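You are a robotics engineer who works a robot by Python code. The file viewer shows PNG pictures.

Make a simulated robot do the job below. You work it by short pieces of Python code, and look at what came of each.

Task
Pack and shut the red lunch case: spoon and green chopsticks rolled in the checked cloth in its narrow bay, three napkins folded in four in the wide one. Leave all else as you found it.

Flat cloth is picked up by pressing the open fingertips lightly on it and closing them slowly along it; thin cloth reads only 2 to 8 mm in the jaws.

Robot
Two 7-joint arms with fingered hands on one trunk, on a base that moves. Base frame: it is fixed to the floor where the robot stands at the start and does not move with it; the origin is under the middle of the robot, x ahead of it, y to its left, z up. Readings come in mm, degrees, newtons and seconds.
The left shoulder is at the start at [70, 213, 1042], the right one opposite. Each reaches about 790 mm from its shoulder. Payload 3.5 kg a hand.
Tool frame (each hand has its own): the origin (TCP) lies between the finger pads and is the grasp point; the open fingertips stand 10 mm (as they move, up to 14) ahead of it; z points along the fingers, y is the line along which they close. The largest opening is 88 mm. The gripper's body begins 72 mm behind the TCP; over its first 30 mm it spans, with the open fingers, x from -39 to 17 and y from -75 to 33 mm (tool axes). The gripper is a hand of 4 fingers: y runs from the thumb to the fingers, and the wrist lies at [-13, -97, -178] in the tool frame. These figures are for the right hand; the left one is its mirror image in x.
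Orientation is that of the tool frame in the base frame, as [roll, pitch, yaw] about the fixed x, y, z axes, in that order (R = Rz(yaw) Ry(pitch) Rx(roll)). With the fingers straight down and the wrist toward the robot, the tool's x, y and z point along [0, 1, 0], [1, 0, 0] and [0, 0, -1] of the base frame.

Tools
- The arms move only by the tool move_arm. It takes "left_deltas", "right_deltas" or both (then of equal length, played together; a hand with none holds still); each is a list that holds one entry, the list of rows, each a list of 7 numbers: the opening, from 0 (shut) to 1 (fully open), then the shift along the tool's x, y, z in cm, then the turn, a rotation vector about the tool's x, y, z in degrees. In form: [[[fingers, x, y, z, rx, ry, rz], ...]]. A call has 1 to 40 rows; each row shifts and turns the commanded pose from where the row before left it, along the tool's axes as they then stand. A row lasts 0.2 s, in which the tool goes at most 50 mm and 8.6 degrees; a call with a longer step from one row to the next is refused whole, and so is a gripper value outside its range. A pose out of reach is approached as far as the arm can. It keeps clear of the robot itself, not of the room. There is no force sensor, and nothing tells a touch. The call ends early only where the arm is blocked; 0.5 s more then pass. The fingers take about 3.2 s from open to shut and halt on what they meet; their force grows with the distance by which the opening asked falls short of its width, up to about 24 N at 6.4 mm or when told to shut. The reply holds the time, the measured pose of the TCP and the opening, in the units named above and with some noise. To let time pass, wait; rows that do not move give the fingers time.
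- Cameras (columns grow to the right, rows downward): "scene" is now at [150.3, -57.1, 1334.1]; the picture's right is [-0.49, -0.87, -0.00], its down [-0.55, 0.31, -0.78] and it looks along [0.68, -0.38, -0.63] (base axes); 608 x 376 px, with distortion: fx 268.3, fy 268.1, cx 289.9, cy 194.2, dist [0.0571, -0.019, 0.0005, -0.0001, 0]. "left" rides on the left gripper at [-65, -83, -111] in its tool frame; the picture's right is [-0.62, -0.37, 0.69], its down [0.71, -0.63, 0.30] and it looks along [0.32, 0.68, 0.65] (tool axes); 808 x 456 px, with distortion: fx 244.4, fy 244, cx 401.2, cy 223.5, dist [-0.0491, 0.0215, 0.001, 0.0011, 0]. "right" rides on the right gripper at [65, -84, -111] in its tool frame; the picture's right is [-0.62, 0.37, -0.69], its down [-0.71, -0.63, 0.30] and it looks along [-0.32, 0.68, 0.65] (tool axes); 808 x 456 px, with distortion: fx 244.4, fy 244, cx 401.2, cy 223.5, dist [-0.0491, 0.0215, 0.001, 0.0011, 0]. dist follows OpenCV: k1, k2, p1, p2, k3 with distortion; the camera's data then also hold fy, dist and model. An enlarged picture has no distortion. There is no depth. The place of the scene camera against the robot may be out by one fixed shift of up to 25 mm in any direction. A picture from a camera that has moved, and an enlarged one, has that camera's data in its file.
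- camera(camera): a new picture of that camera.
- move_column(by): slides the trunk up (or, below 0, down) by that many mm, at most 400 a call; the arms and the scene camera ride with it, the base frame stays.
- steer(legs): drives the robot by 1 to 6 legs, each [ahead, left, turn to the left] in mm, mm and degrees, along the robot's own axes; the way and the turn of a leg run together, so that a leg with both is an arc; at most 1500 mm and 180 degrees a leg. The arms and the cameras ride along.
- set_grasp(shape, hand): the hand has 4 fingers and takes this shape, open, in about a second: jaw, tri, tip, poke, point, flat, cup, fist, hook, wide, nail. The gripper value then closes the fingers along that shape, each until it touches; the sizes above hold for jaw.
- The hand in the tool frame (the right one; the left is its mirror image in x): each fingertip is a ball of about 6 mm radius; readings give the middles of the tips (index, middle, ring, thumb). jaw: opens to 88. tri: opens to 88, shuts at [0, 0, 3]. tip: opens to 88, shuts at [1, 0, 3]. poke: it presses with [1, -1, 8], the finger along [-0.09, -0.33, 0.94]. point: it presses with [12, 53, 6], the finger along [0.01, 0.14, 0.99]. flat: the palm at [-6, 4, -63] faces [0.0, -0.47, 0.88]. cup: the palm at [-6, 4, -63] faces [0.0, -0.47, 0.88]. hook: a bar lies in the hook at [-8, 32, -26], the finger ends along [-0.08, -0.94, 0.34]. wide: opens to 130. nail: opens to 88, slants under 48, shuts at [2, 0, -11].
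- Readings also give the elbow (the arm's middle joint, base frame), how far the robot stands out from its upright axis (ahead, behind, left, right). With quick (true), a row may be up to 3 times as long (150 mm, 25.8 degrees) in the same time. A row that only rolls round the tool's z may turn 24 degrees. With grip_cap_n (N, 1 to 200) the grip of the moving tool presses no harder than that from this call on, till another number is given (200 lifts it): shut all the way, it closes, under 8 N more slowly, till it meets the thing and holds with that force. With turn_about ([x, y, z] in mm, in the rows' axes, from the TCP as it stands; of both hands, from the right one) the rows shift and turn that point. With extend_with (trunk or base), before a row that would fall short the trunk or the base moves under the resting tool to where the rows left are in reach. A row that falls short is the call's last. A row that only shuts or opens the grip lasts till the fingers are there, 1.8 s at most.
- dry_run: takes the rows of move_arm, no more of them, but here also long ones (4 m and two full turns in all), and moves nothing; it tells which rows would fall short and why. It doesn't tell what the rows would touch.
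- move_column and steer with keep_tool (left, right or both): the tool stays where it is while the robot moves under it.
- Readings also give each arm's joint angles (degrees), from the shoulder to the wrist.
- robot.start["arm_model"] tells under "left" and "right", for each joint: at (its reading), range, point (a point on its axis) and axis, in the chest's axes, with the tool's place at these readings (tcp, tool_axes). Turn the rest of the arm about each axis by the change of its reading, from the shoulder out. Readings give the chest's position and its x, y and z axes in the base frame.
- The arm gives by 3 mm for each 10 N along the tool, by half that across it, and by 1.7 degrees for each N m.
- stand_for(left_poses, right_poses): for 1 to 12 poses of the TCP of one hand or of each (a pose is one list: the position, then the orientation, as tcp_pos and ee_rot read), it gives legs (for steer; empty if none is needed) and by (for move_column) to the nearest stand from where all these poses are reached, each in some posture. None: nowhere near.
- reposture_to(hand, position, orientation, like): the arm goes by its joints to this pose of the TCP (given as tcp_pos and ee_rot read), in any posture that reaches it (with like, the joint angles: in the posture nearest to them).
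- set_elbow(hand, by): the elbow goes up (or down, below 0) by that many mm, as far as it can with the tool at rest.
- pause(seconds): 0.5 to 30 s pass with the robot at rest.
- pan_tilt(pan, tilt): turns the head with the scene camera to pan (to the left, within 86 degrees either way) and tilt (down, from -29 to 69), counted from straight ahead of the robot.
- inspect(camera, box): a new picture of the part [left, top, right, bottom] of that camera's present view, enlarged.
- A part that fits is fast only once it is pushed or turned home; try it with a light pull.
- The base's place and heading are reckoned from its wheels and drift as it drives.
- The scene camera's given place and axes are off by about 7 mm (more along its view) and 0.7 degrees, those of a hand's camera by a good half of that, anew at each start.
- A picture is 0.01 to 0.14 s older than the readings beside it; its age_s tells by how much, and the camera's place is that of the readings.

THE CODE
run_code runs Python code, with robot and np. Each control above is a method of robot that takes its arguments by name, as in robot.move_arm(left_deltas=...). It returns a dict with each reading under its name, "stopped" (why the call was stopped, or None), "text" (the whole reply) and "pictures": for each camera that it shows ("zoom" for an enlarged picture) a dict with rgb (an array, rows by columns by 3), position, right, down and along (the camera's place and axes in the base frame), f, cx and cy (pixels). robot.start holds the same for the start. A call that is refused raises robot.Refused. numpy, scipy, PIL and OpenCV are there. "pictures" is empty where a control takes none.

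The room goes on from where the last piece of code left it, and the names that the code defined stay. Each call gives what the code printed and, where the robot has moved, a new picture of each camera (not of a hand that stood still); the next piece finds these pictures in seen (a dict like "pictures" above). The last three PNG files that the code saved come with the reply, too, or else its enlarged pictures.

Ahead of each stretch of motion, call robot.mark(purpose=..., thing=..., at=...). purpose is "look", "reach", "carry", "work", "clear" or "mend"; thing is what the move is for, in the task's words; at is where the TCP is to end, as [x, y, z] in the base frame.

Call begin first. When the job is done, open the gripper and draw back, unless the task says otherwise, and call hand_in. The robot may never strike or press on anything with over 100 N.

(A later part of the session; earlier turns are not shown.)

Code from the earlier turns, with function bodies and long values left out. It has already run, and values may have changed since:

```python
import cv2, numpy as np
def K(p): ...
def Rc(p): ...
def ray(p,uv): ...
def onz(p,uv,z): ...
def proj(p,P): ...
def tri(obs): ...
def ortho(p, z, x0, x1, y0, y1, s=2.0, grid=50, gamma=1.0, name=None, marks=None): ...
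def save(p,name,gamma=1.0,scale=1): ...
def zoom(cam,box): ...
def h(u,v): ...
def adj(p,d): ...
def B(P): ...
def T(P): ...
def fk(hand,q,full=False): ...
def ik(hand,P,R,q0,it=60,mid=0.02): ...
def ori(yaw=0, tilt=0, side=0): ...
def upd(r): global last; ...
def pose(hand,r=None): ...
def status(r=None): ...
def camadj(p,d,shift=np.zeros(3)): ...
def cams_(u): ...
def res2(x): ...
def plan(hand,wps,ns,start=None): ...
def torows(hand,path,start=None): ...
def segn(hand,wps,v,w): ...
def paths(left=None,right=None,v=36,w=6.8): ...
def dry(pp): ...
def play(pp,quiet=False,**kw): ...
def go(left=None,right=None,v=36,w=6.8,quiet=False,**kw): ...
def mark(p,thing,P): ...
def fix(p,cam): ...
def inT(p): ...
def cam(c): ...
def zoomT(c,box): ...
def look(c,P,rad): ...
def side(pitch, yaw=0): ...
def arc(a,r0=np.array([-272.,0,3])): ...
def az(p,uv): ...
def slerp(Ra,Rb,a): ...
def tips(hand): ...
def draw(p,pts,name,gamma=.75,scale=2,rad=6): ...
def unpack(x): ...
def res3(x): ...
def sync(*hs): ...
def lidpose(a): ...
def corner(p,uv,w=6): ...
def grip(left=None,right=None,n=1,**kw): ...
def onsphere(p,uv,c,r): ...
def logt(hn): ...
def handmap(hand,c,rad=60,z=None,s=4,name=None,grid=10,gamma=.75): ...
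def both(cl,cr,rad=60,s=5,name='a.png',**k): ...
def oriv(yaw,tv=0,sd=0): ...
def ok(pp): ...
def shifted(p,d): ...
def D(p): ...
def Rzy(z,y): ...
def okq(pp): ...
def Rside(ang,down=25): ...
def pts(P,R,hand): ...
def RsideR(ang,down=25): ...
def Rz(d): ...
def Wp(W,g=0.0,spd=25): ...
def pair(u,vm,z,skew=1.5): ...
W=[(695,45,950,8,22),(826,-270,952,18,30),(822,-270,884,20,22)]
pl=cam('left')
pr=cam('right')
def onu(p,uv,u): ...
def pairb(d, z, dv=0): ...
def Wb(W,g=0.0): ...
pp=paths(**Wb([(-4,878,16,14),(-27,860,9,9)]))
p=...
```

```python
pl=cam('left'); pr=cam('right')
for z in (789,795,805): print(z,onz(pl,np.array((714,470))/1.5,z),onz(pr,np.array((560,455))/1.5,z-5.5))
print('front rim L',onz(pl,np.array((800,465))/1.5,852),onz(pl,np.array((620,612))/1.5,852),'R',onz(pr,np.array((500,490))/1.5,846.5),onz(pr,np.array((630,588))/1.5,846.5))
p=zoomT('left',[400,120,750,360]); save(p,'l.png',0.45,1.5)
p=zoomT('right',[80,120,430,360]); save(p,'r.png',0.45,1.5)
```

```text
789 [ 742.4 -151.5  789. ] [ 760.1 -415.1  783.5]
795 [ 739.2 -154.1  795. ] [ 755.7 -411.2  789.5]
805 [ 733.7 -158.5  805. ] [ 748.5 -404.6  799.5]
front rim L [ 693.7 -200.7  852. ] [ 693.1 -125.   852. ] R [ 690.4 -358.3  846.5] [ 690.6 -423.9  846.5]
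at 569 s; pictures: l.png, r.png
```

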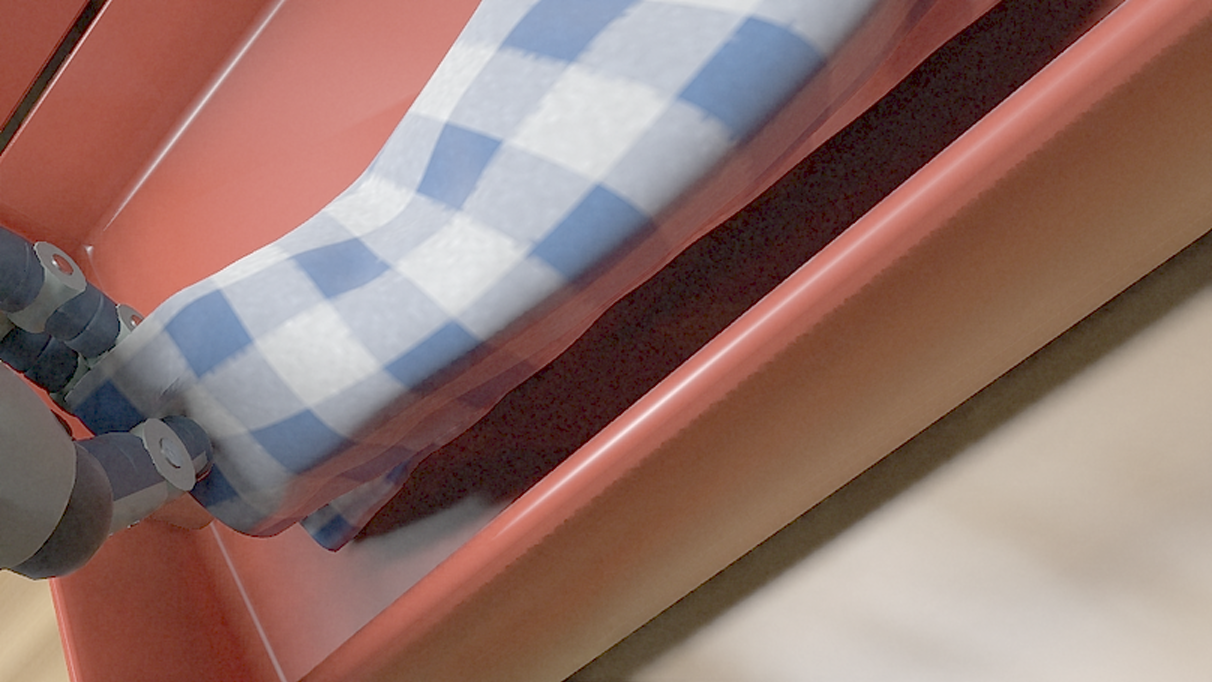

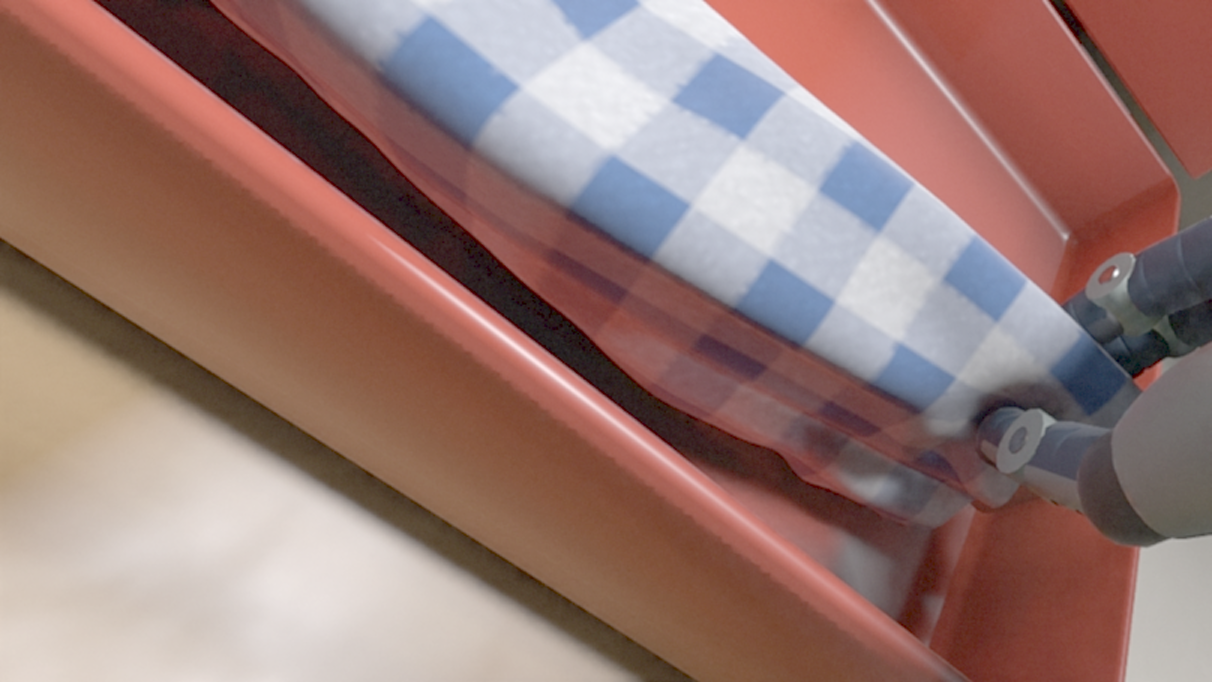

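```python
pp=paths(**Wb([(-50,843,0,9),(-37,814,-2,8)]))
if ok(pp):
    play(pp); status()
    p=cam('left'); save(p,'l.png',0.6,1.5)
    p=cam('right'); save(p,'r.png',0.6,1.5)
    p=look('scene',[770,-270,840],170); save(p,'s.png',0.8,2)
```

```text
left at [ 736.4 -165.1  814.1] err [-1.6 -1.1  0.1] 0.4 deg w 7.4
right at [ 733.2 -378.2  808.6] err [-0.8  1.8  0.1] 0.7 deg w 4.7
left [ 736.4 -165.1  814.1] z [-0.04, 0.01, -1.0] y [1.0, -0.02, -0.04] w 7.4 jaw q [74.0, -22.0, 92.0, 39.0, 60.0, 44.0, -43.0] elb [ 519.   65. 1093.]
right [ 733.2 -378.2  808.6] z [-0.03, 0.01, -1.0] y [1.0, -0.02, -0.03] w 4.7 jaw q [109.0, 53.0, 30.0, 92.0, 17.0, 12.0, -53.0] elb [ 444. -448. 1201.]
t 571.4 stopped None chest [ 197.4   -6.3 1162.5] base [187.0, -52.8, -15.2]
at 574 s; pictures: scene, right, left, l.png, r.png, s.png
```

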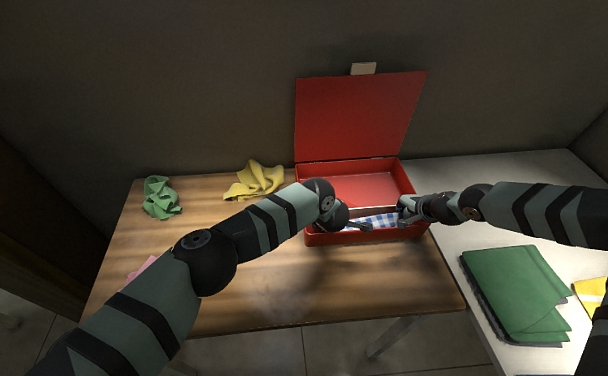

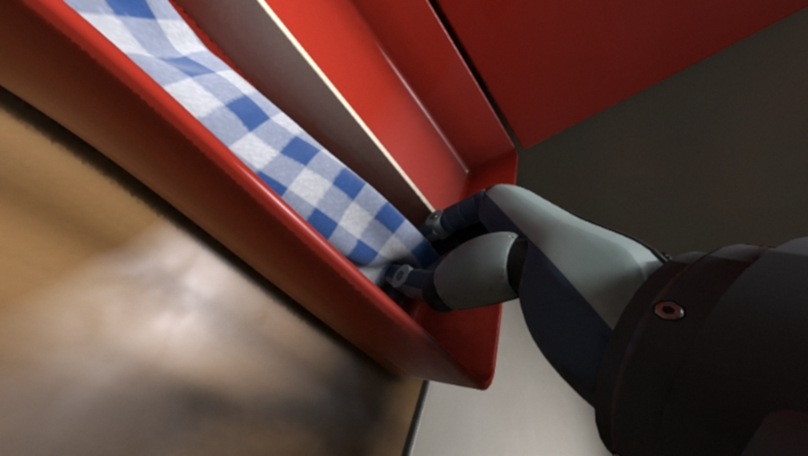

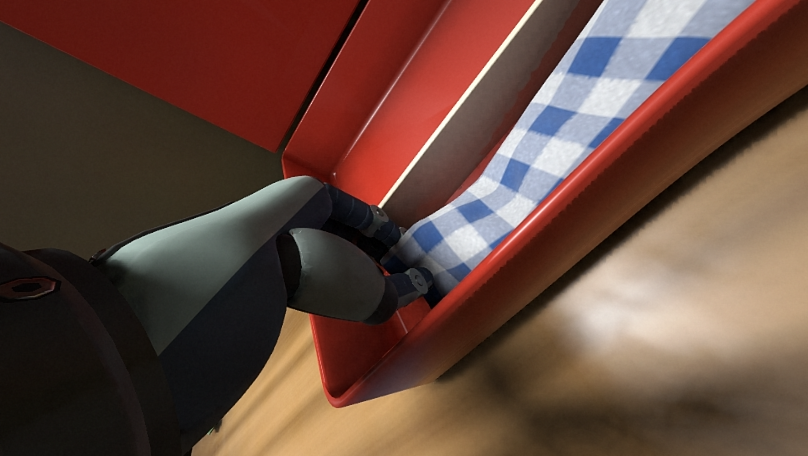

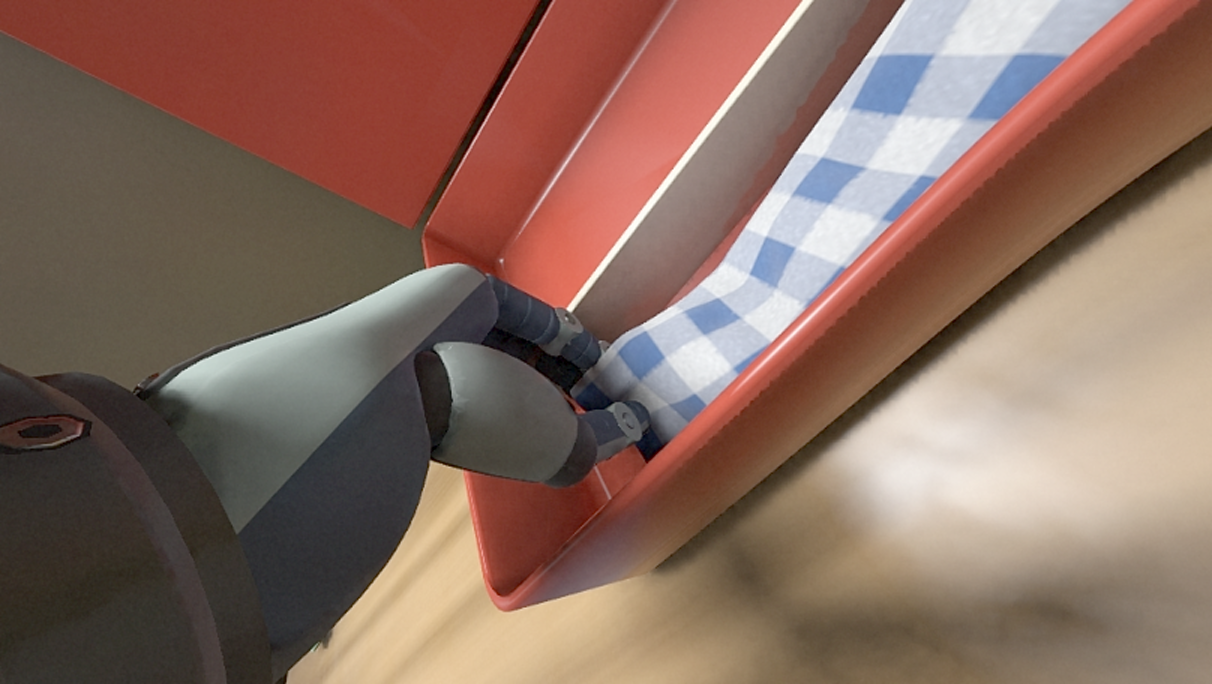

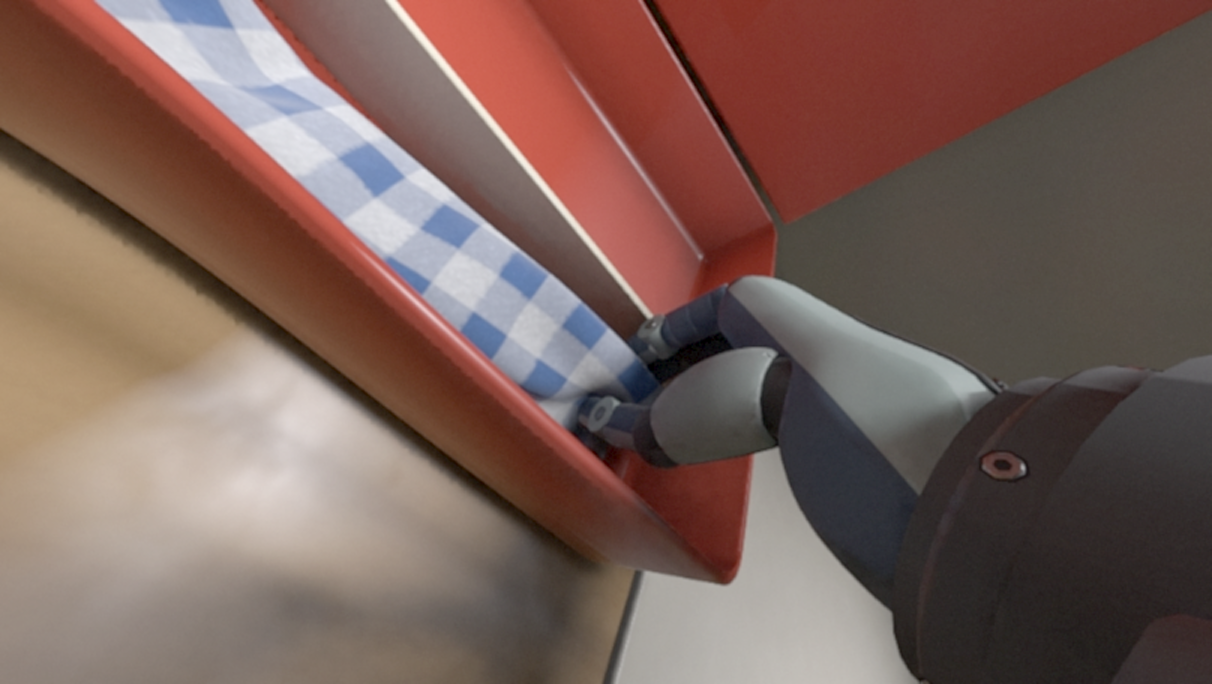

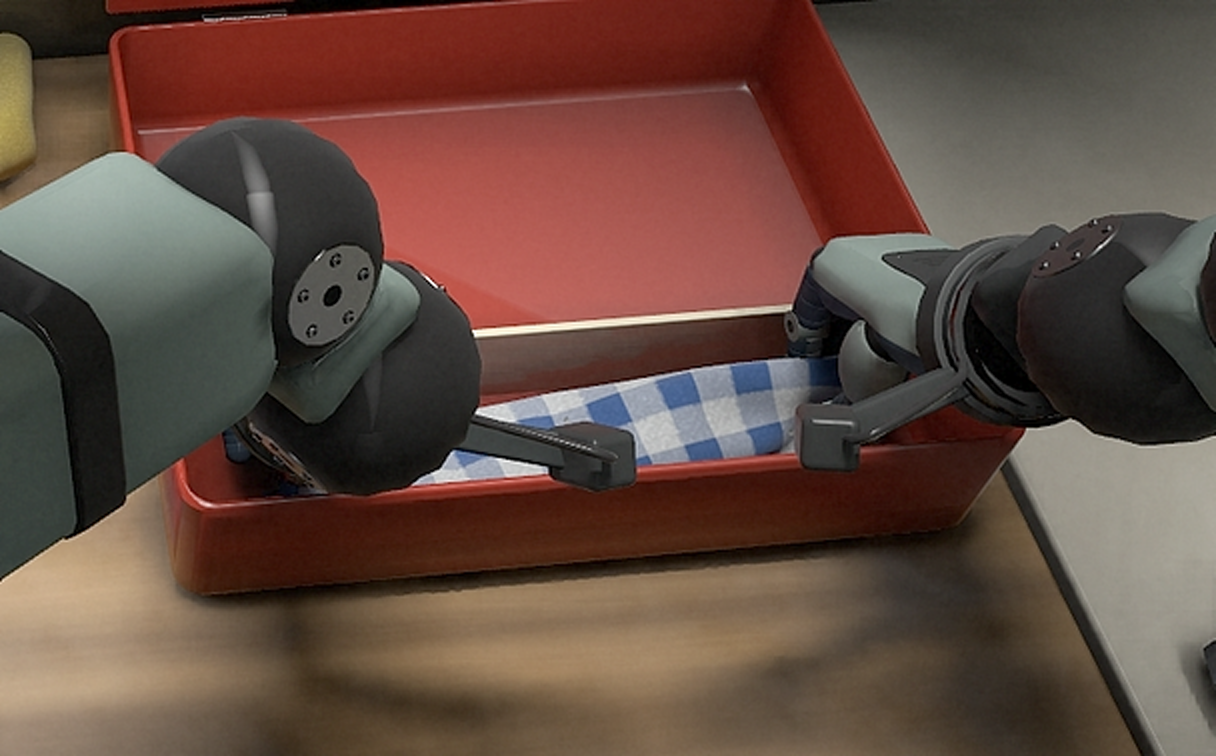

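```python
a,b=pairb(-36,812); a2,b2=pairb(-36,860); a3,b3=pairb(0,935)
a2[1]+=3; b2[1]-=3; a3[1]+=8; b3[1]-=3
Rm=oriv(-1,-2,0)
mark('clear','checked cloth roll',b3)
go(left=[(a,Rm,0.33,36,4),(None,None,0.33,36,1),(a2,Rm,0.35,14),(a3,oriv(-1,5,0),0.36,28)],right=[(b,Rm,0.33,36,4),(None,None,0.33,36,1),(b2,Rm,0.35,14),(b3,oriv(-1,5,0),0.36,28)])
status()
p=cam('left'); save(p,'l.png',0.6,1.5)
p=cam('right'); save(p,'r.png',0.6,1.5)
p=look('scene',[770,-270,840],170); save(p,'s.png',0.8,2)
```

```text
left at [ 774.  -156.3  934.4] err [-1.  -0.3 -0.6] 0.3 deg w 30.8
right at [ 770.3 -382.3  927.7] err [-0.7  0.7 -1.8] 0.3 deg w 31.2
left [ 774.  -156.3  934.4] z [0.08, 0.0, -1.0] y [1.0, -0.02, 0.08] w 30.8 jaw q [87.0, -19.0, 100.0, 45.0, 71.0, 46.0, -38.0] elb [ 535.   79. 1153.]
right [ 770.3 -382.3  927.7] z [0.09, 0.0, -1.0] y [1.0, -0.02, 0.09] w 31.2 jaw q [127.0, 56.0, 32.0, 96.0, 28.0, 8.0, -53.0] elb [ 416. -457. 1248.]
t 578.5 stopped None chest [ 199.2   -7.  1162.1] base [187.0, -52.8, -15.2]
at 578 s; pictures: scene, right, left, l.png, r.png, s.png
```

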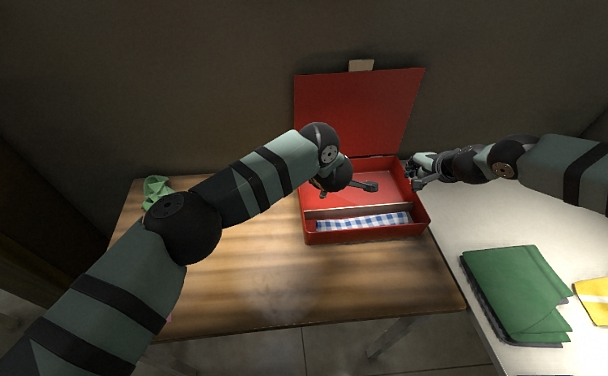

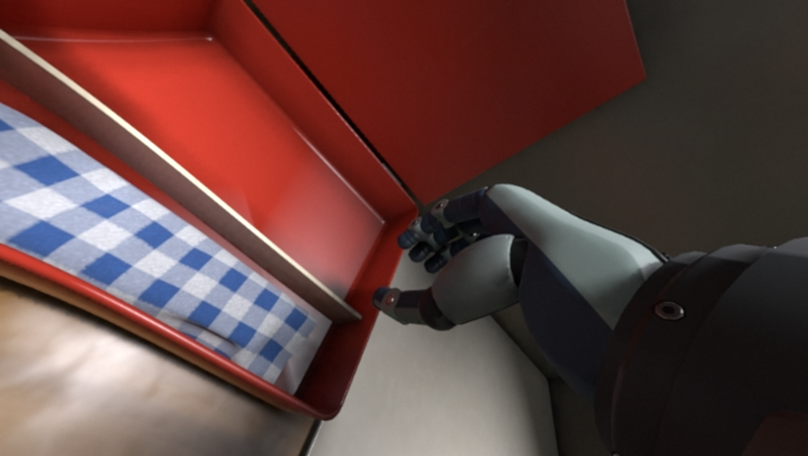

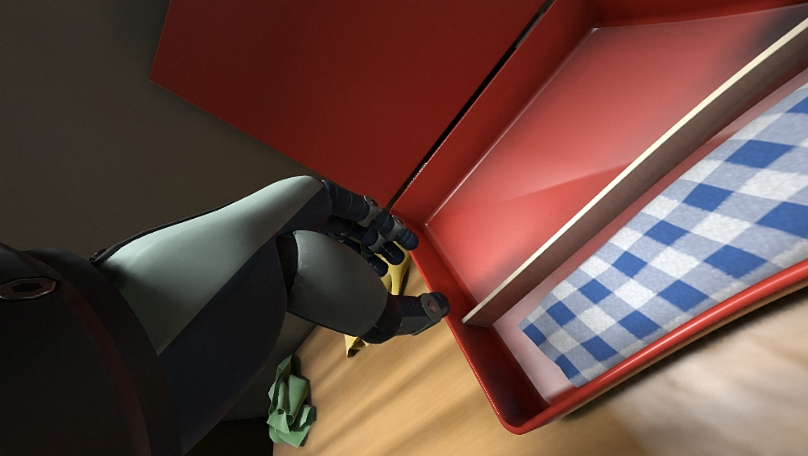

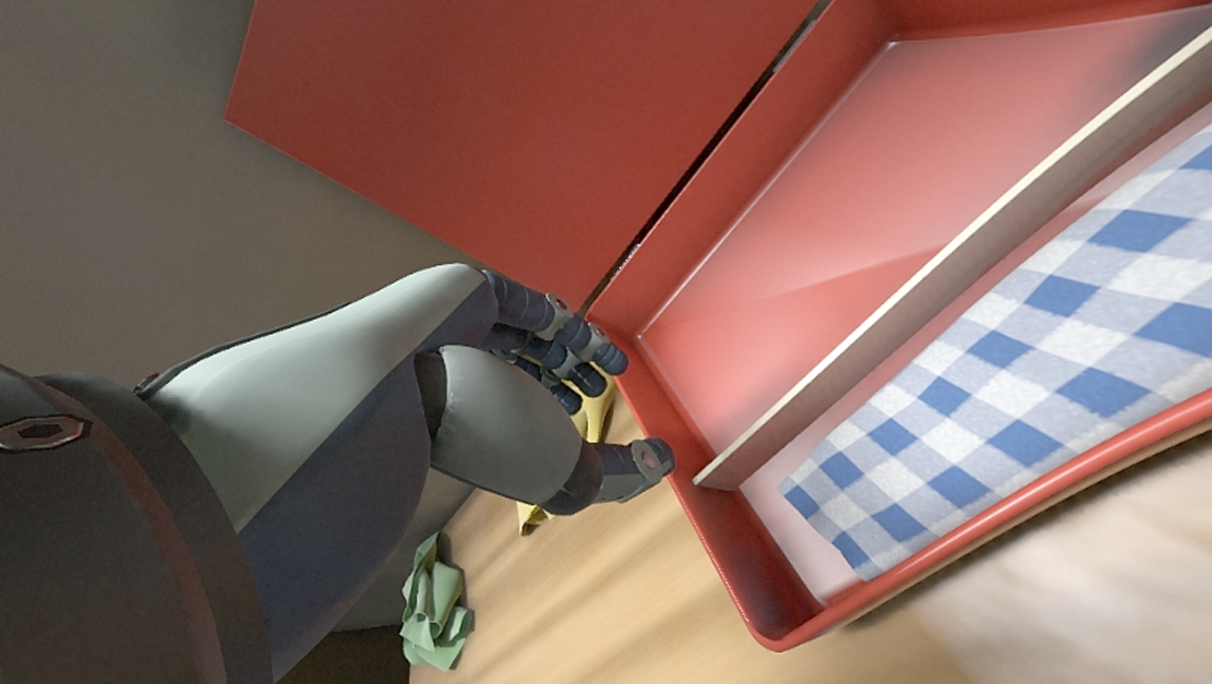

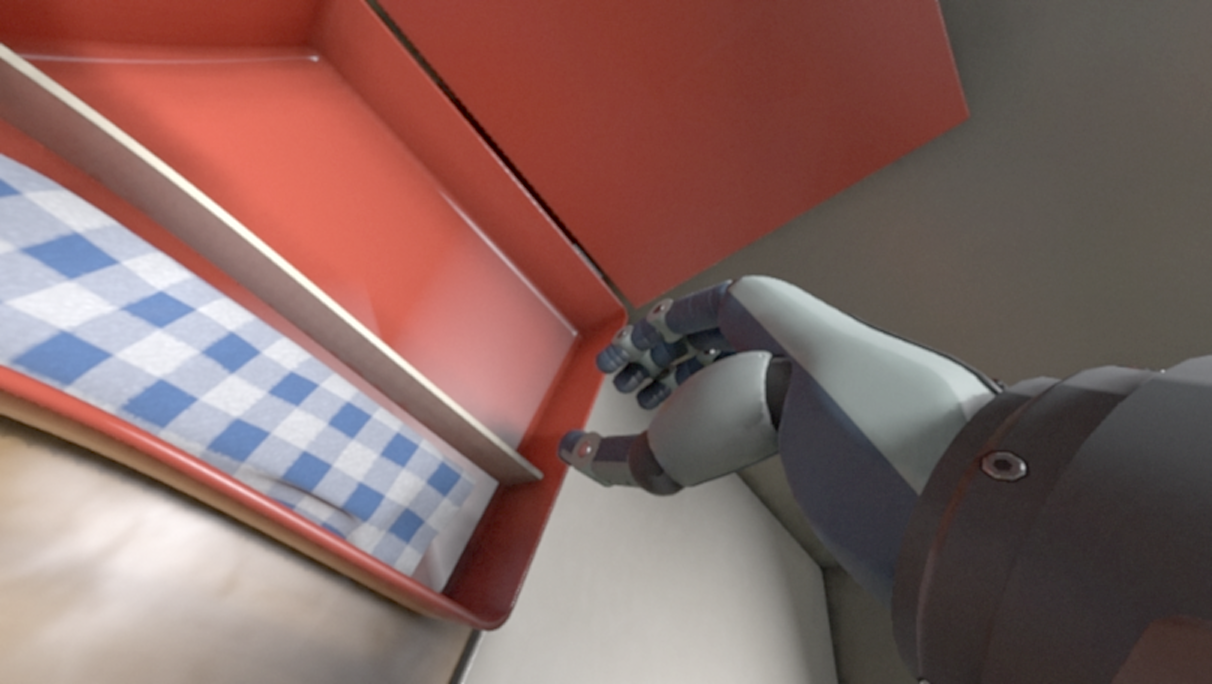

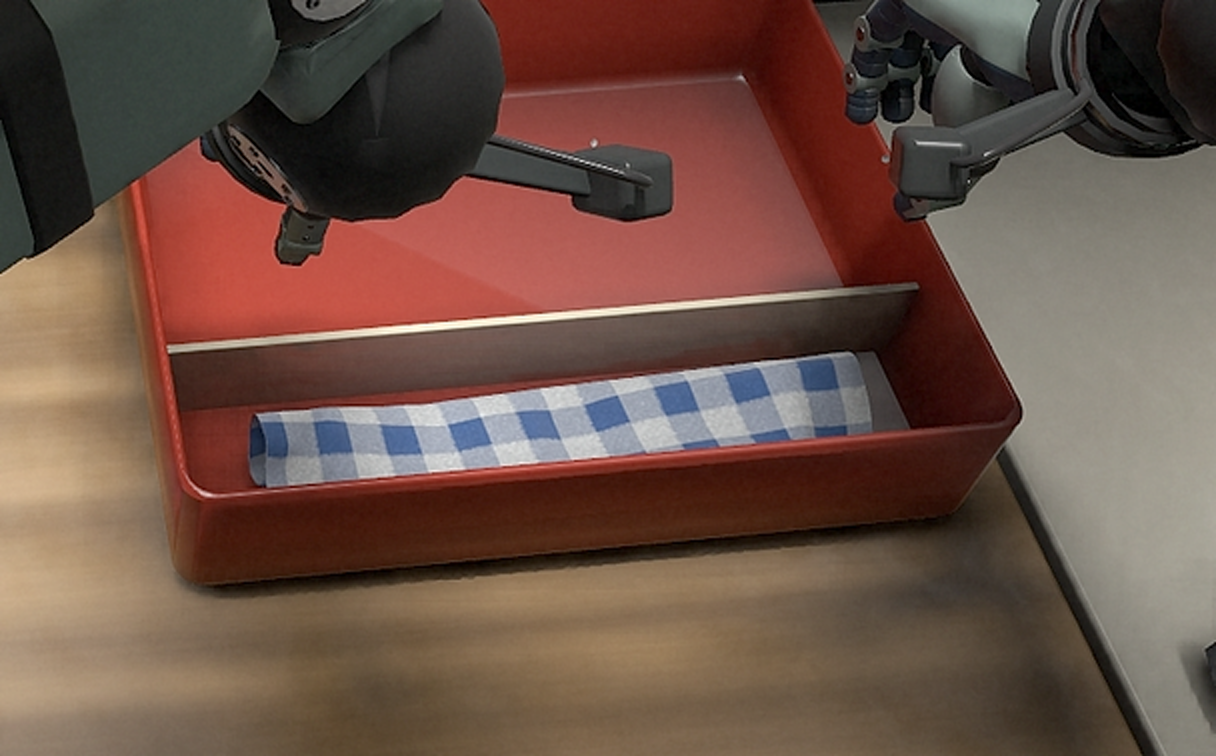

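```python
status()
p=cam('scene'); save(p,'s.png',0.8,2)
```

```text
left [ 774.  -156.3  934.4] z [0.08, 0.0, -1.0] y [1.0, -0.02, 0.08] w 30.8 jaw q [87.0, -19.0, 100.0, 45.0, 71.0, 46.0, -38.0] elb [ 535.   79. 1153.]
right [ 770.3 -382.3  927.7] z [0.09, 0.0, -1.0] y [1.0, -0.02, 0.09] w 31.2 jaw q [127.0, 56.0, 32.0, 96.0, 28.0, 8.0, -53.0] elb [ 416. -457. 1248.]
t 578.5 stopped None chest [ 199.2   -7.  1162.1] base [187.0, -52.8, -15.2]
at 578 s; pictures: s.png
```

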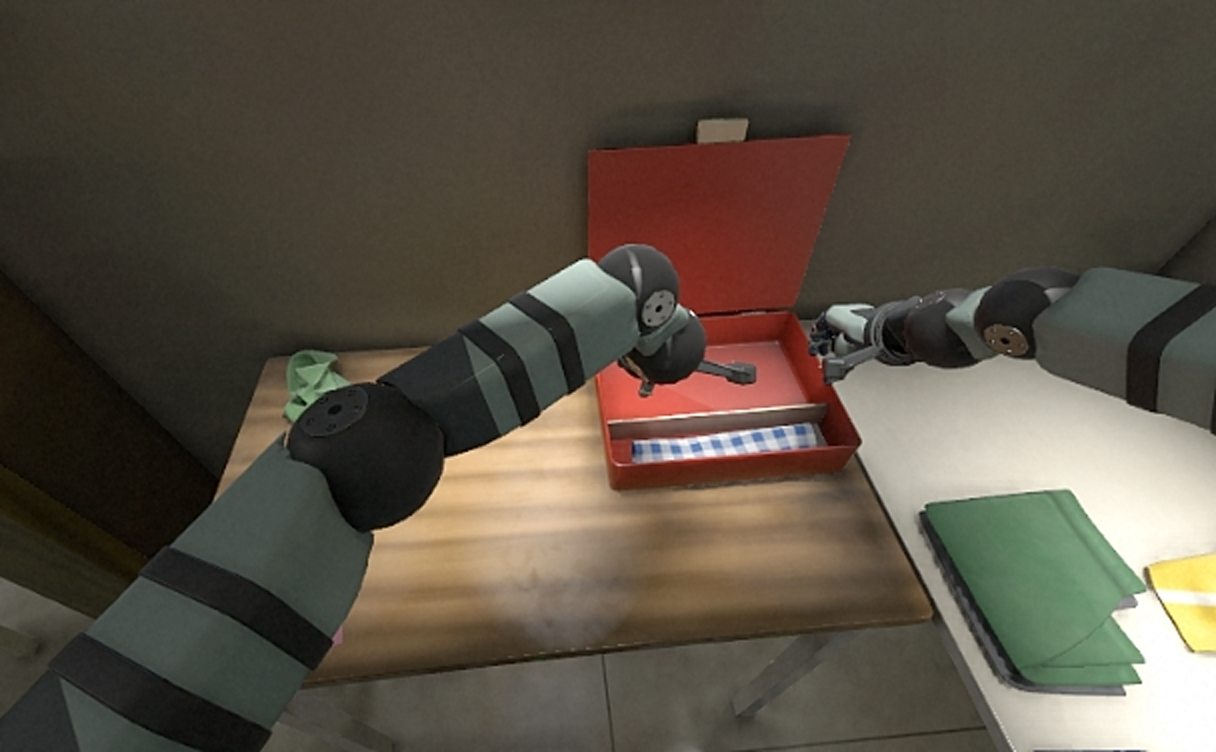

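```python
QN=dict(left=[110,20,25,100,20,30,-15],right=[110,20,25,100,20,30,-15])
def feas(hand,P,R,chest=(200,-5,1162),hd=-0.9,q0=None):
    Rc_=Rz(hd); q,ep,er,mg=ik(hand,Rc_.T@(np.array(P,float)-chest),Rc_.T@R,q0 if q0 is not None else QN[hand],it=70)
    return q.round(0).astype(int).tolist(),round(ep),round(er),round(mg)
def e_(a): return np.array([np.cos(np.radians(a)),np.sin(np.radians(a)),0])
Z=np.array([0,0,1.])
for ch in [(200,-5,1162),(200,-130,1100)]:
  print('chest',ch)
  for M,p2 in [([690,70,795],40),([690,70,795],30),([700,130,795],35)]:
    M=np.array(M,float); p1=p2-90
    print(' M',M,'psi2',p2)
    # stage 2
    l=M+50*e_(p2+90); r=M-50*e_(p2+90)
    print('  s2 L',feas('left',l,ori(p2,0,-19),ch),' R',feas('right',r,ori(p2,0,19),ch))
    for nm,s,z,tl in(('start',-62,240,10),('turn',100,80,10),('end',-62,0,35)):
        c=M+s*e_(p1)+z*Z; l=c+108*e_(p2); r=c-108*e_(p2)
        print('  s1',nm,l.round(),feas('left',l,ori(p1,tl,0),ch),r.round(),[feas('right',r,ori(y,tl,0),ch) for y in(-10,-35)])
```

```text
chest (200, -5, 1162)
 M [690.  70. 795.] psi2 40
  s2 L ([103, 1, 35, 115, 61, 40, 72], 0, 0, 23)  R ([92, 11, 47, 78, 7, -4, -49], 0, 0, 34)
  s1 start [ 733.  187. 1035.] ([137, 52, 38, 106, 22, -19, -76], 0, 0, 33) [ 567.   48. 1035.] [([150, -18, 75, 121, 72, -6, 54], 0, 0, 5), ([148, -23, 73, 104, 82, -24, 62], 26, 6, 0)]
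  s1 turn [837.  63. 875.] ([105, 16, 30, 71, -8, -12, -61], 0, 0, 39) [672. -76. 875.] [([116, -5, 44, 117, 64, 34, 40], 0, 0, 18), ([116, -18, 43, 105, 73, 11, 62], 0, 0, 5)]
  s1 end [733. 187. 795.] ([82, 47, 30, 82, -48, -10, -91], 0, 0, 36) [567.  48. 795.] [([58, -4, 60, 102, 11, 115, -46], 17, 5, 0), ([73, -23, 23, 76, 84, -1, 97], 261, 47, 0)]
 M [690.  70. 795.] psi2 30
  s2 L ([102, 14, 39, 116, 51, 48, 45], 0, 0, 28)  R ([93, 13, 48, 86, 10, 8, -42], 0, 0, 36)
  s1 start [ 753.  178. 1035.] ([138, 40, 24, 96, 1, -31, -74], 0, 0, 32) [ 565.   70. 1035.] [([150, -22, 76, 116, 72, -8, 52], 0, 0, 1), ([148, -23, 74, 99, 84, -25, 60], 45, 9, 0)]
  s1 turn [834.  37. 875.] ([102, 13, 31, 64, -12, -21, -65], 0, 0, 36) [646. -71. 875.] [([117, -10, 44, 121, 68, 33, 49], 0, 0, 13), ([117, -21, 45, 110, 74, 9, 68], 0, 0, 2)]
  s1 end [753. 178. 795.] ([78, 43, 36, 68, -47, -25, -86], 0, 0, 37) [565.  70. 795.] [([56, -7, 62, 98, 12, 115, -47], 15, 4, 0), ([71, -23, 22, 73, 84, -3, 96], 287, 48, 0)]
 M [700. 130. 795.] psi2 35
  s2 L ([103, 23, 35, 117, 46, 50, 39], 0, 0, 27)  R ([86, 5, 57, 72, 17, 2, -48], 0, 0, 28)
  s1 start [ 753.  243. 1035.] ([143, 42, 11, 94, -7, -34, -73], 0, 0, 27) [ 576.  119. 1035.] [([145, -23, 77, 101, 77, -8, 45], 31, 5, 0), ([146, -23, 72, 84, 84, -27, 52], 92, 16, 0)]
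  s1 turn [846. 110. 875.] ([103, 19, 24, 64, -18, -22, -62], 0, 0, 42) [669. -14. 875.] [([114, -14, 50, 108, 70, 28, 42], 0, 0, 9), ([111, -23, 50, 92, 81, 8, 57], 5, 1, 0)]
  s1 end [753. 243. 795.] ([74, 49, 41, 64, -47, -29, -85], 0, 0, 37) [576. 119. 795.] [([3, -23, 42, 2, 84, 115, 146], 282, 88, 0), ([39, -23, 100, 2, 84, 115, 65], 302, 44, 0)]
chest (200, -130, 1100)
 M [690.  70. 795.] psi2 40
  s2 L ([119, 34, 28, 129, 47, 46, 39], 0, 0, 15)  R ([90, -3, 67, 66, 28, -3, -49], 0, 0, 20)
  s1 start [ 733.  187. 1035.] ([157, 38, -8, 91, -21, -43, -62], 0, 0, 13) [ 567.   48. 1035.] [([156, -23, 80, 85, 76, -21, 34], 71, 10, 0), ([167, -23, 68, 72, 76, -48, 43], 149, 23, 0)]
  s1 turn [837.  63. 875.] ([116, 28, 18, 73, -17, -25, -62], 0, 0, 51) [672. -76. 875.] [([122, -20, 58, 100, 71, 14, 38], 0, 0, 3), ([117, -23, 58, 80, 84, -1, 48], 38, 7, 0)]
  s1 end [733. 187. 795.] ([92, 62, 29, 77, -45, -30, -86], 0, 0, 39) [567.  48. 795.] [([85, -23, 37, 79, 84, 18, 92], 292, 57, 0), ([87, -23, 32, 65, 84, -9, 86], 336, 54, 0)]
 M [690.  70. 795.] psi2 30
  s2 L ([117, 51, 33, 127, 36, 45, 5], 0, 0, 17)  R ([90, -1, 69, 74, 32, 10, -40], 0, 0, 22)
  s1 start [ 753.  178. 1035.] ([147, 41, 3, 80, -20, -53, -67], 0, 0, 23) [ 565.   70. 1035.] [([157, -23, 79, 80, 76, -23, 33], 98, 14, 0), ([170, -23, 65, 70, 71, -53, 45], 173, 27, 0)]
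  s1 turn [834.  37. 875.] ([113, 25, 19, 67, -22, -33, -64], 0, 0, 48) [646. -71. 875.] [([125, -22, 59, 104, 73, 13, 44], 0, 0, 1), ([119, -23, 60, 85, 84, -3, 53], 43, 9, 0)]
  s1 end [753. 178. 795.] ([80, 57, 45, 60, -44, -47, -82], 0, 0, 40) [565.  70. 795.] [([81, -23, 35, 75, 84, 18, 92], 325, 58, 0), ([85, -23, 30, 63, 84, -11, 86], 367, 57, 0)]
 M [700. 130. 795.] psi2 35
  s2 L ([120, 62, 30, 124, 34, 41, -4], 0, 0, 20)  R ([85, -15, 73, 49, 34, -1, -51], 0, 0, 8)
  s1 start [ 753.  243. 1035.] ([145, 43, -5, 71, -30, -57, -61], 0, 0, 25) [ 576.  119. 1035.] [([158, -23, 75, 68, 74, -28, 29], 165, 22, 0), ([170, -23, 54, 64, 54, -63, 54], 220, 35, 0)]
  s1 turn [846. 110. 875.] ([110, 30, 17, 59, -25, -37, -62], 0, 0, 53) [669. -14. 875.] [([113, -23, 66, 83, 81, 17, 29], 27, 4, 0), ([113, -23, 58, 63, 84, -3, 42], 113, 17, 0)]
  s1 end [753. 243. 795.] ([70, 60, 59, 49, -44, -55, -79], 0, 0, 40) [576. 119. 795.] [([11, -23, 70, 2, 84, 115, 102], 461, 59, 0), ([56, -23, 119, 2, 84, 115, 50], 422, 52, 0)]
at 578 s; pictures: none, as the robot has not moved
```

```python
for ch in [(200,-5,1162),(200,-5,1080),(200,-80,1100),(200,-130,1162),(200,-130,1100)]:
  print('chest',ch)
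  for vm in (-222,-326):
    for u,z,tl in((925,920,32),(810,800,5)):
        print('  ',vm,u,feas('left',[u,vm+50,z],oriv(0,tl,-19),ch),feas('right',[u,vm-50,z],oriv(0,tl,19),ch))
```

```text
chest (200, -5, 1162)
   -222 925 ([72, -23, 94, 15, 1, 24, -81], 5, 0, 0) ([99, 32, 26, 62, -25, 10, -35], 0, 0, 55)
   -222 810 ([71, -15, 84, 38, 30, 29, -47], 0, 0, 8) ([100, 35, 22, 76, -11, 3, -31], 0, 0, 58)
   -326 925 ([72, -17, 93, 22, 0, 35, -80], 162, 10, 6) ([89, 37, 29, 40, -32, -7, -32], 0, 0, 38)
   -326 810 ([74, -23, 10, 16, 29, -11, 20], 272, 21, 0) ([95, 41, 18, 61, -19, -12, -31], 0, 0, 59)
chest (200, -5, 1080)
   -222 925 ([85, -16, 85, 31, 17, 30, -60], 0, 0, 7) ([111, 36, 28, 71, -16, 7, -36], 0, 0, 59)
   -222 810 ([85, -12, 81, 49, 43, 27, -30], 0, 0, 11) ([114, 40, 24, 86, 0, 0, -32], 0, 0, 56)
   -326 925 ([81, -23, 111, 2, 1, 28, -94], 226, 16, 0) ([106, 41, 25, 53, -25, -9, -34], 0, 0, 51)
   -326 810 ([78, -23, 68, 2, 43, 5, -36], 255, 17, 0) ([112, 45, 17, 73, -9, -14, -35], 0, 0, 58)
chest (200, -80, 1100)
   -222 925 ([92, 0, 68, 55, 17, 32, -41], 0, 0, 23) ([109, 29, 33, 75, -11, 17, -35], 0, 0, 52)
   -222 810 ([90, 2, 68, 68, 37, 25, -21], 0, 0, 25) ([109, 32, 30, 89, 3, 10, -27], 0, 0, 55)
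   -326 925 ([80, -23, 40, 2, 24, 4, -23], 167, 12, 0) ([108, 36, 26, 65, -21, 4, -36], 0, 0, 59)
   -326 810 ([77, -19, 90, 35, 38, 31, -46], 0, 0, 4) ([111, 40, 21, 81, -6, -2, -33], 0, 0, 59)
chest (200, -130, 1162)
   -222 925 ([89, 5, 58, 59, 6, 32, -40], 0, 0, 28) ([99, 22, 35, 70, -13, 23, -35], 0, 0, 45)
   -222 810 ([85, 7, 60, 70, 25, 26, -24], 0, 0, 30) ([98, 24, 34, 82, 2, 16, -26], 0, 0, 47)
   -326 925 ([77, -16, 78, 27, 7, 27, -61], 0, 0, 7) ([99, 30, 26, 64, -23, 13, -35], 0, 0, 53)
   -326 810 ([74, -10, 78, 46, 31, 29, -40], 0, 0, 13) ([100, 33, 24, 78, -9, 6, -30], 0, 0, 56)
chest (200, -130, 1100)
   -222 925 ([97, 7, 60, 65, 14, 32, -35], 0, 0, 30) ([108, 25, 37, 76, -6, 21, -34], 0, 0, 48)
   -222 810 ([95, 9, 60, 77, 32, 24, -17], 0, 0, 32) ([107, 28, 36, 89, 9, 14, -24], 0, 0, 51)
   -326 925 ([86, -11, 78, 39, 16, 31, -53], 0, 0, 12) ([109, 33, 28, 71, -16, 10, -36], 0, 0, 56)
   -326 810 ([84, -8, 77, 54, 40, 27, -29], 0, 0, 15) ([110, 37, 25, 86, -2, 4, -31], 0, 0, 58)
at 578 s; pictures: none, as the robot has not moved
```

```python
ch=(200,-5,1162)
for M,p2 in [([715,70,795],45),([715,50,795],45),([715,70,795],55)]:
    M=np.array(M,float); p1=p2-90
    print(' M',M,'psi2',p2)
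    l=M+50*e_(p2+90); r=M-50*e_(p2+90)
    print('  s2 L',feas('left',l,ori(p2,0,-19),ch),' R',feas('right',r,ori(p2,0,19),ch))
    print('  s2 up L',feas('left',l+140*Z,ori(p2-20,0,-19),ch),' R',feas('right',r+140*Z,ori(p2-20,0,19),ch))
    for nm,s,z,tls in(('start',-62,240,(0,10)),('turn',100,80,(0,15)),('end',-62,0,(10,20,30,40))):
        c=M+s*e_(p1)+z*Z; l=c+108*e_(p2); r=c-108*e_(p2)
        for tl in tls: print('  s1',nm,tl,r.round(),[feas('right',r,ori(y,tl,0),ch,q0=[100,0,46,102,51,35,10]) for y in(10,-5,-20)])
```

```text
M [715.  70. 795.] psi2 45
  s2 L ([103, -1, 36, 109, 62, 35, 73], 0, 0, 22)  R ([90, 7, 46, 65, 6, -16, -53], 0, 0, 30)
  s2 up L ([127, 20, 44, 127, 53, 29, 41], 0, 0, 17)  R ([109, 14, 56, 89, 24, 0, -29], 0, 0, 37)
  s1 start 0 [ 595.   37. 1035.] [([139, 0, 71, 121, 62, 1, 20], 0, 0, 22), ([143, -7, 70, 116, 65, -6, 35], 0, 0, 16), ([146, -14, 68, 110, 68, -16, 47], 0, 0, 9)]
  s1 start 10 [ 595.   37. 1035.] [([142, -4, 71, 127, 65, 12, 31], 0, 0, 17), ([146, -13, 71, 121, 69, 1, 45], 0, 0, 10), ([148, -21, 70, 113, 73, -11, 54], 0, 0, 2)]
  s1 turn 0 [709. -77. 875.] [([111, 18, 51, 108, 44, 26, -16], 0, 0, 36), ([113, 8, 48, 106, 53, 24, 9], 0, 0, 31), ([115, -1, 45, 102, 59, 16, 29], 0, 0, 22)]
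  s1 turn 15 [709. -77. 875.] [([107, 21, 50, 116, 38, 50, -18], 0, 0, 28), ([112, 1, 44, 112, 61, 43, 25], 0, 0, 23), ([113, -12, 41, 105, 70, 28, 47], 0, 0, 11)]
  s1 end 10 [595.  37. 795.] [([93, -15, 52, 109, 74, 52, 31], 0, 0, 8), ([93, -23, 51, 101, 84, 40, 52], 7, 2, 0), ([93, -23, 50, 93, 84, 26, 62], 40, 10, 0)]
  s1 end 20 [595.  37. 795.] [([91, -23, 42, 107, 84, 57, 58], 22, 7, 0), ([90, -23, 41, 100, 84, 40, 71], 67, 18, 0), ([89, -23, 42, 90, 84, 26, 76], 94, 23, 0)]
  s1 end 30 [595.  37. 795.] [([71, 5, 57, 112, 32, 98, -30], 0, 0, 17), ([80, -23, 27, 97, 84, 32, 98], 179, 42, 0), ([80, -23, 30, 86, 84, 21, 91], 175, 37, 0)]
  s1 end 40 [595.  37. 795.] [([72, -3, 47, 108, 30, 107, -21], 0, 0, 8), ([64, -23, 16, 95, 84, 2, 117], 352, 73, 0), ([67, -23, 17, 85, 84, 4, 106], 306, 56, 0)]
 M [715.  50. 795.] psi2 45
  s2 L ([102, -4, 38, 106, 64, 33, 74], 0, 0, 19)  R ([91, 9, 43, 67, 3, -16, -52], 0, 0, 32)
  s2 up L ([126, 15, 45, 125, 54, 28, 45], 0, 0, 19)  R ([111, 17, 53, 91, 22, 0, -30], 0, 0, 40)
  s1 start 0 [ 595.   17. 1035.] [([140, 4, 70, 124, 61, 2, 19], 0, 0, 20), ([143, -4, 69, 120, 65, -5, 35], 0, 0, 19), ([146, -11, 68, 115, 68, -14, 48], 0, 0, 12)]
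  s1 start 10 [ 595.   17. 1035.] [([142, 0, 70, 131, 64, 13, 30], 0, 0, 13), ([146, -10, 70, 125, 69, 3, 46], 0, 0, 13), ([149, -18, 69, 118, 72, -9, 55], 0, 0, 5)]
  s1 turn 0 [709. -97. 875.] [([111, 22, 49, 110, 42, 26, -19], 0, 0, 34), ([114, 12, 46, 108, 51, 25, 6], 0, 0, 33), ([116, 2, 44, 104, 58, 17, 28], 0, 0, 25)]
  s1 turn 15 [709. -97. 875.] [([108, 25, 47, 118, 33, 50, -23], 0, 0, 26), ([112, 5, 43, 114, 58, 45, 22], 0, 0, 26), ([114, -9, 40, 108, 68, 30, 47], 0, 0, 14)]
  s1 end 10 [595.  17. 795.] [([94, -13, 50, 112, 73, 54, 32], 0, 0, 10), ([95, -23, 48, 106, 84, 40, 55], 2, 0, 0), ([94, -23, 49, 98, 84, 27, 65], 28, 8, 0)]
  s1 end 20 [595.  17. 795.] [([92, -23, 38, 111, 84, 58, 63], 22, 8, 0), ([91, -23, 39, 104, 84, 41, 75], 60, 18, 0), ([90, -23, 40, 95, 84, 26, 79], 81, 21, 0)]
  s1 end 30 [595.  17. 795.] [([73, 7, 54, 115, 32, 98, -28], 0, 0, 17), ([80, -23, 25, 101, 84, 30, 103], 179, 44, 0), ([81, -23, 30, 91, 84, 21, 94], 163, 37, 0)]
  s1 end 40 [595.  17. 795.] [([74, -1, 44, 111, 29, 108, -19], 0, 0, 7), ([65, -23, 16, 98, 84, 1, 119], 338, 74, 0), ([68, -23, 17, 88, 84, 4, 108], 290, 56, 0)]
 M [715.  70. 795.] psi2 55
  s2 L ([103, -8, 36, 105, 67, 25, 86], 0, 0, 15)  R ([87, 3, 44, 54, 3, -29, -58], 0, 0, 26)
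  s2 up L ([129, 8, 43, 126, 58, 24, 61], 0, 0, 18)  R ([109, 12, 53, 82, 19, -10, -38], 0, 0, 35)
  s1 start 0 [ 602.   17. 1035.] [([139, 4, 70, 123, 61, 2, 18], 0, 0, 21), ([143, -4, 68, 119, 65, -5, 34], 0, 0, 19), ([145, -11, 67, 113, 68, -14, 46], 0, 0, 12)]
  s1 start 10 [ 602.   17. 1035.] [([141, 0, 69, 130, 64, 14, 28], 0, 0, 14), ([146, -10, 69, 124, 68, 3, 44], 0, 0, 13), ([148, -17, 68, 116, 72, -9, 54], 0, 0, 6)]
  s1 turn 0 [735. -76. 875.] [([109, 17, 51, 101, 42, 23, -21], 0, 0, 40), ([111, 9, 49, 99, 52, 22, 3], 0, 0, 32), ([113, -1, 46, 95, 58, 15, 23], 0, 0, 22)]
  s1 turn 15 [735. -76. 875.] [([106, 21, 50, 110, 34, 47, -24], 0, 0, 34), ([109, 5, 47, 106, 58, 43, 15], 0, 0, 26), ([111, -9, 42, 99, 68, 29, 39], 0, 0, 14)]
  s1 end 10 [602.  17. 795.] [([93, -10, 51, 111, 71, 54, 28], 0, 0, 13), ([96, -23, 48, 105, 81, 40, 53], 1, 0, 0), ([94, -23, 49, 96, 84, 28, 63], 24, 6, 0)]
  s1 end 20 [602.  17. 795.] [([92, -23, 39, 110, 84, 59, 58], 10, 4, 0), ([91, -23, 39, 103, 84, 42, 72], 53, 15, 0), ([90, -23, 41, 94, 84, 27, 76], 77, 20, 0)]
  s1 end 30 [602.  17. 795.] [([74, 7, 54, 114, 32, 97, -27], 0, 0, 18), ([81, -23, 25, 100, 84, 33, 99], 165, 40, 0), ([82, -23, 30, 89, 84, 23, 91], 156, 35, 0)]
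  s1 end 40 [602.  17. 795.] [([75, -1, 44, 110, 30, 106, -18], 0, 0, 9), ([65, -23, 16, 98, 84, 4, 118], 336, 72, 0), ([69, -23, 17, 87, 84, 6, 107], 284, 54, 0)]
at 578 s; pictures: none, as the robot has not moved
```

```python
ch=(200,-5,1162)
for M,p2 in [([750,65,795],45),([750,65,795],52),([770,80,795],45)]:
    M=np.array(M,float); p1=p2-90
    print(' M',M,'psi2',p2)
    l=M+50*e_(p2+90); r=M-50*e_(p2+90)
    print('  s2 L',feas('left',l,ori(p2,0,-19),ch),' R',feas('right',r,ori(p2,0,19),ch))
    for nm,s,z,tls in(('start',-62,240,(0,)),('turn',100,80,(15,30)),('end',-62,0,(15,30,40))):
        c=M+s*e_(p1)+z*Z; l=c+108*e_(p2); r=c-108*e_(p2)
        for tl in tls: print('  s1',nm,tl,l.round(),feas('left',l,ori(p1,tl,0),ch),r.round(),[feas('right',r,ori(y,tl,0),ch,q0=[100,0,46,102,51,35,10]) for y in(25,10,-5)])
```

```text
M [750.  65. 795.] psi2 45
  s2 L ([101, 2, 39, 100, 59, 33, 62], 0, 0, 25)  R ([86, 3, 45, 51, 5, -25, -52], 0, 0, 26)
  s1 start 0 [ 783.  185. 1035.] ([134, 35, 33, 89, 21, -27, -66], 0, 0, 36) [ 630.   32. 1035.] [([132, 10, 70, 117, 55, 5, -7], 0, 0, 27), ([137, 2, 68, 115, 60, 2, 12], 0, 0, 24), ([140, -6, 66, 111, 64, -5, 28], 0, 0, 17)]
  s1 turn 15 [897.  71. 875.] ([96, 13, 32, 51, -12, -17, -56], 0, 0, 36) [744. -82. 875.] [([109, 26, 39, 108, 8, 34, -50], 0, 0, 36), ([106, 22, 49, 109, 32, 45, -26], 0, 0, 35), ([108, 7, 48, 105, 56, 43, 10], 0, 0, 28)]
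  s1 turn 30 [897.  71. 875.] ([91, 17, 29, 54, -31, -5, -57], 0, 0, 40) [744. -82. 875.] [([107, 21, 21, 110, -32, 47, -67], 0, 0, 34), ([107, 16, 32, 113, 3, 65, -36], 0, 0, 31), ([104, -3, 42, 105, 72, 60, 35], 0, 0, 12)]
  s1 end 15 [783. 185. 795.] ([99, 29, 12, 79, -33, -1, -67], 0, 0, 51) [630.  32. 795.] [([86, 12, 53, 112, 21, 63, -44], 0, 0, 32), ([84, -4, 59, 105, 73, 64, 14], 0, 0, 11), ([91, -23, 49, 96, 84, 44, 48], 2, 0, 0)]
  s1 end 30 [783. 185. 795.] ([87, 37, 22, 75, -46, -2, -78], 0, 0, 38) [630.  32. 795.] [([97, -13, 23, 112, -3, 80, -26], 0, 0, 10), ([76, 4, 56, 108, 34, 91, -26], 0, 0, 24), ([83, -23, 31, 91, 84, 44, 80], 109, 26, 0)]
  s1 end 40 [783. 185. 795.] ([74, 42, 39, 69, -50, -9, -85], 0, 0, 34) [630.  32. 795.] [([88, -17, 28, 107, 45, 93, 15], 0, 0, 6), ([76, -3, 46, 104, 32, 101, -17], 0, 0, 14), ([64, 0, 59, 98, 25, 110, -33], 0, 0, 5)]
 M [750.  65. 795.] psi2 52
  s2 L ([101, -3, 38, 98, 63, 27, 73], 0, 0, 20)  R ([83, -1, 42, 39, 1, -36, -54], 0, 0, 22)
  s1 start 0 [ 768.  188. 1035.] ([134, 40, 42, 95, 32, -19, -64], 0, 0, 36) [ 635.   18. 1035.] [([132, 13, 69, 118, 55, 5, -9], 0, 0, 26), ([137, 5, 67, 116, 59, 3, 11], 0, 0, 25), ([140, -4, 65, 112, 63, -4, 27], 0, 0, 19)]
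  s1 turn 15 [895.  89. 875.] ([99, 15, 31, 59, -8, -9, -54], 0, 0, 38) [762. -82. 875.] [([108, 25, 40, 104, 8, 31, -50], 0, 0, 40), ([105, 21, 49, 105, 30, 42, -29], 0, 0, 39), ([106, 9, 50, 100, 54, 43, 4], 0, 0, 30)]
  s1 turn 30 [895.  89. 875.] ([95, 19, 27, 62, -28, 4, -56], 0, 0, 42) [762. -82. 875.] [([106, 21, 23, 107, -28, 45, -64], 0, 0, 37), ([106, 17, 34, 109, 2, 62, -38], 0, 0, 35), ([94, 12, 58, 102, 64, 69, 6], 0, 0, 20)]
  s1 end 15 [768. 188. 795.] ([102, 29, 11, 88, -31, 9, -66], 0, 0, 52) [635.  18. 795.] [([88, 13, 50, 113, 16, 61, -46], 0, 0, 31), ([81, 3, 63, 106, 69, 68, 4], 0, 0, 15), ([94, -23, 46, 99, 81, 44, 49], 0, 0, 0)]
  s1 end 30 [768. 188. 795.] ([90, 38, 19, 84, -46, 10, -80], 0, 0, 38) [635.  18. 795.] [([99, -15, 17, 113, -11, 80, -27], 0, 0, 8), ([78, 5, 53, 109, 34, 90, -22], 0, 0, 25), ([84, -23, 30, 93, 84, 44, 81], 100, 24, 0)]
  s1 end 40 [768. 188. 795.] ([76, 45, 36, 79, -51, 2, -90], 0, 0, 33) [635.  18. 795.] [([89, -17, 26, 107, 47, 94, 19], 0, 0, 6), ([78, -2, 44, 106, 33, 100, -14], 0, 0, 15), ([65, 2, 59, 100, 28, 110, -30], 0, 0, 5)]
 M [770.  80. 795.] psi2 45
  s2 L ([101, 6, 40, 97, 56, 33, 55], 0, 0, 28)  R ([82, -4, 44, 35, 4, -33, -50], 0, 0, 19)
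  s1 start 0 [ 803.  200. 1035.] ([133, 31, 28, 83, 14, -32, -65], 0, 0, 37) [ 650.   47. 1035.] [([130, 7, 69, 110, 54, 4, -10], 0, 0, 30), ([135, -1, 67, 108, 59, 1, 8], 0, 0, 22), ([138, -9, 65, 104, 64, -6, 24], 0, 0, 14)]
  s1 turn 15 [917.  86. 875.] ([91, 11, 33, 38, -13, -25, -55], 0, 0, 34) [764. -67. 875.] [([107, 23, 42, 103, 10, 31, -49], 0, 0, 41), ([104, 19, 51, 103, 33, 42, -27], 0, 0, 41), ([105, 7, 52, 98, 55, 42, 4], 0, 0, 29)]
  s1 turn 30 [917.  86. 875.] ([86, 16, 32, 42, -31, -13, -55], 0, 0, 39) [764. -67. 875.] [([105, 20, 26, 106, -24, 46, -62], 0, 0, 38), ([104, 16, 37, 108, 7, 62, -36], 0, 0, 36), ([93, 9, 59, 99, 66, 68, 8], 0, 0, 18)]
  s1 end 15 [803. 200. 795.] ([97, 29, 13, 72, -33, -6, -65], 0, 0, 51) [650.  47. 795.] [([85, 11, 57, 107, 22, 59, -46], 0, 0, 34), ([72, 6, 75, 100, 61, 71, -19], 0, 0, 23), ([90, -22, 51, 90, 80, 45, 39], 0, 0, 1)]
  s1 end 30 [803. 200. 795.] ([85, 37, 24, 67, -46, -6, -74], 0, 0, 38) [650.  47. 795.] [([92, -6, 26, 107, -23, 74, -53], 0, 0, 17), ([77, 2, 56, 103, 34, 87, -25], 0, 0, 25), ([82, -23, 38, 83, 84, 51, 64], 69, 17, 0)]
  s1 end 40 [803. 200. 795.] ([71, 41, 41, 60, -51, -13, -80], 0, 0, 33) [650.  47. 795.] [([92, -21, 23, 104, 26, 88, 4], 0, 0, 2), ([77, -5, 47, 100, 33, 96, -16], 0, 0, 18), ([65, -3, 60, 93, 25, 106, -34], 0, 0, 9)]
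at 578 s; pictures: none, as the robot has not moved
```

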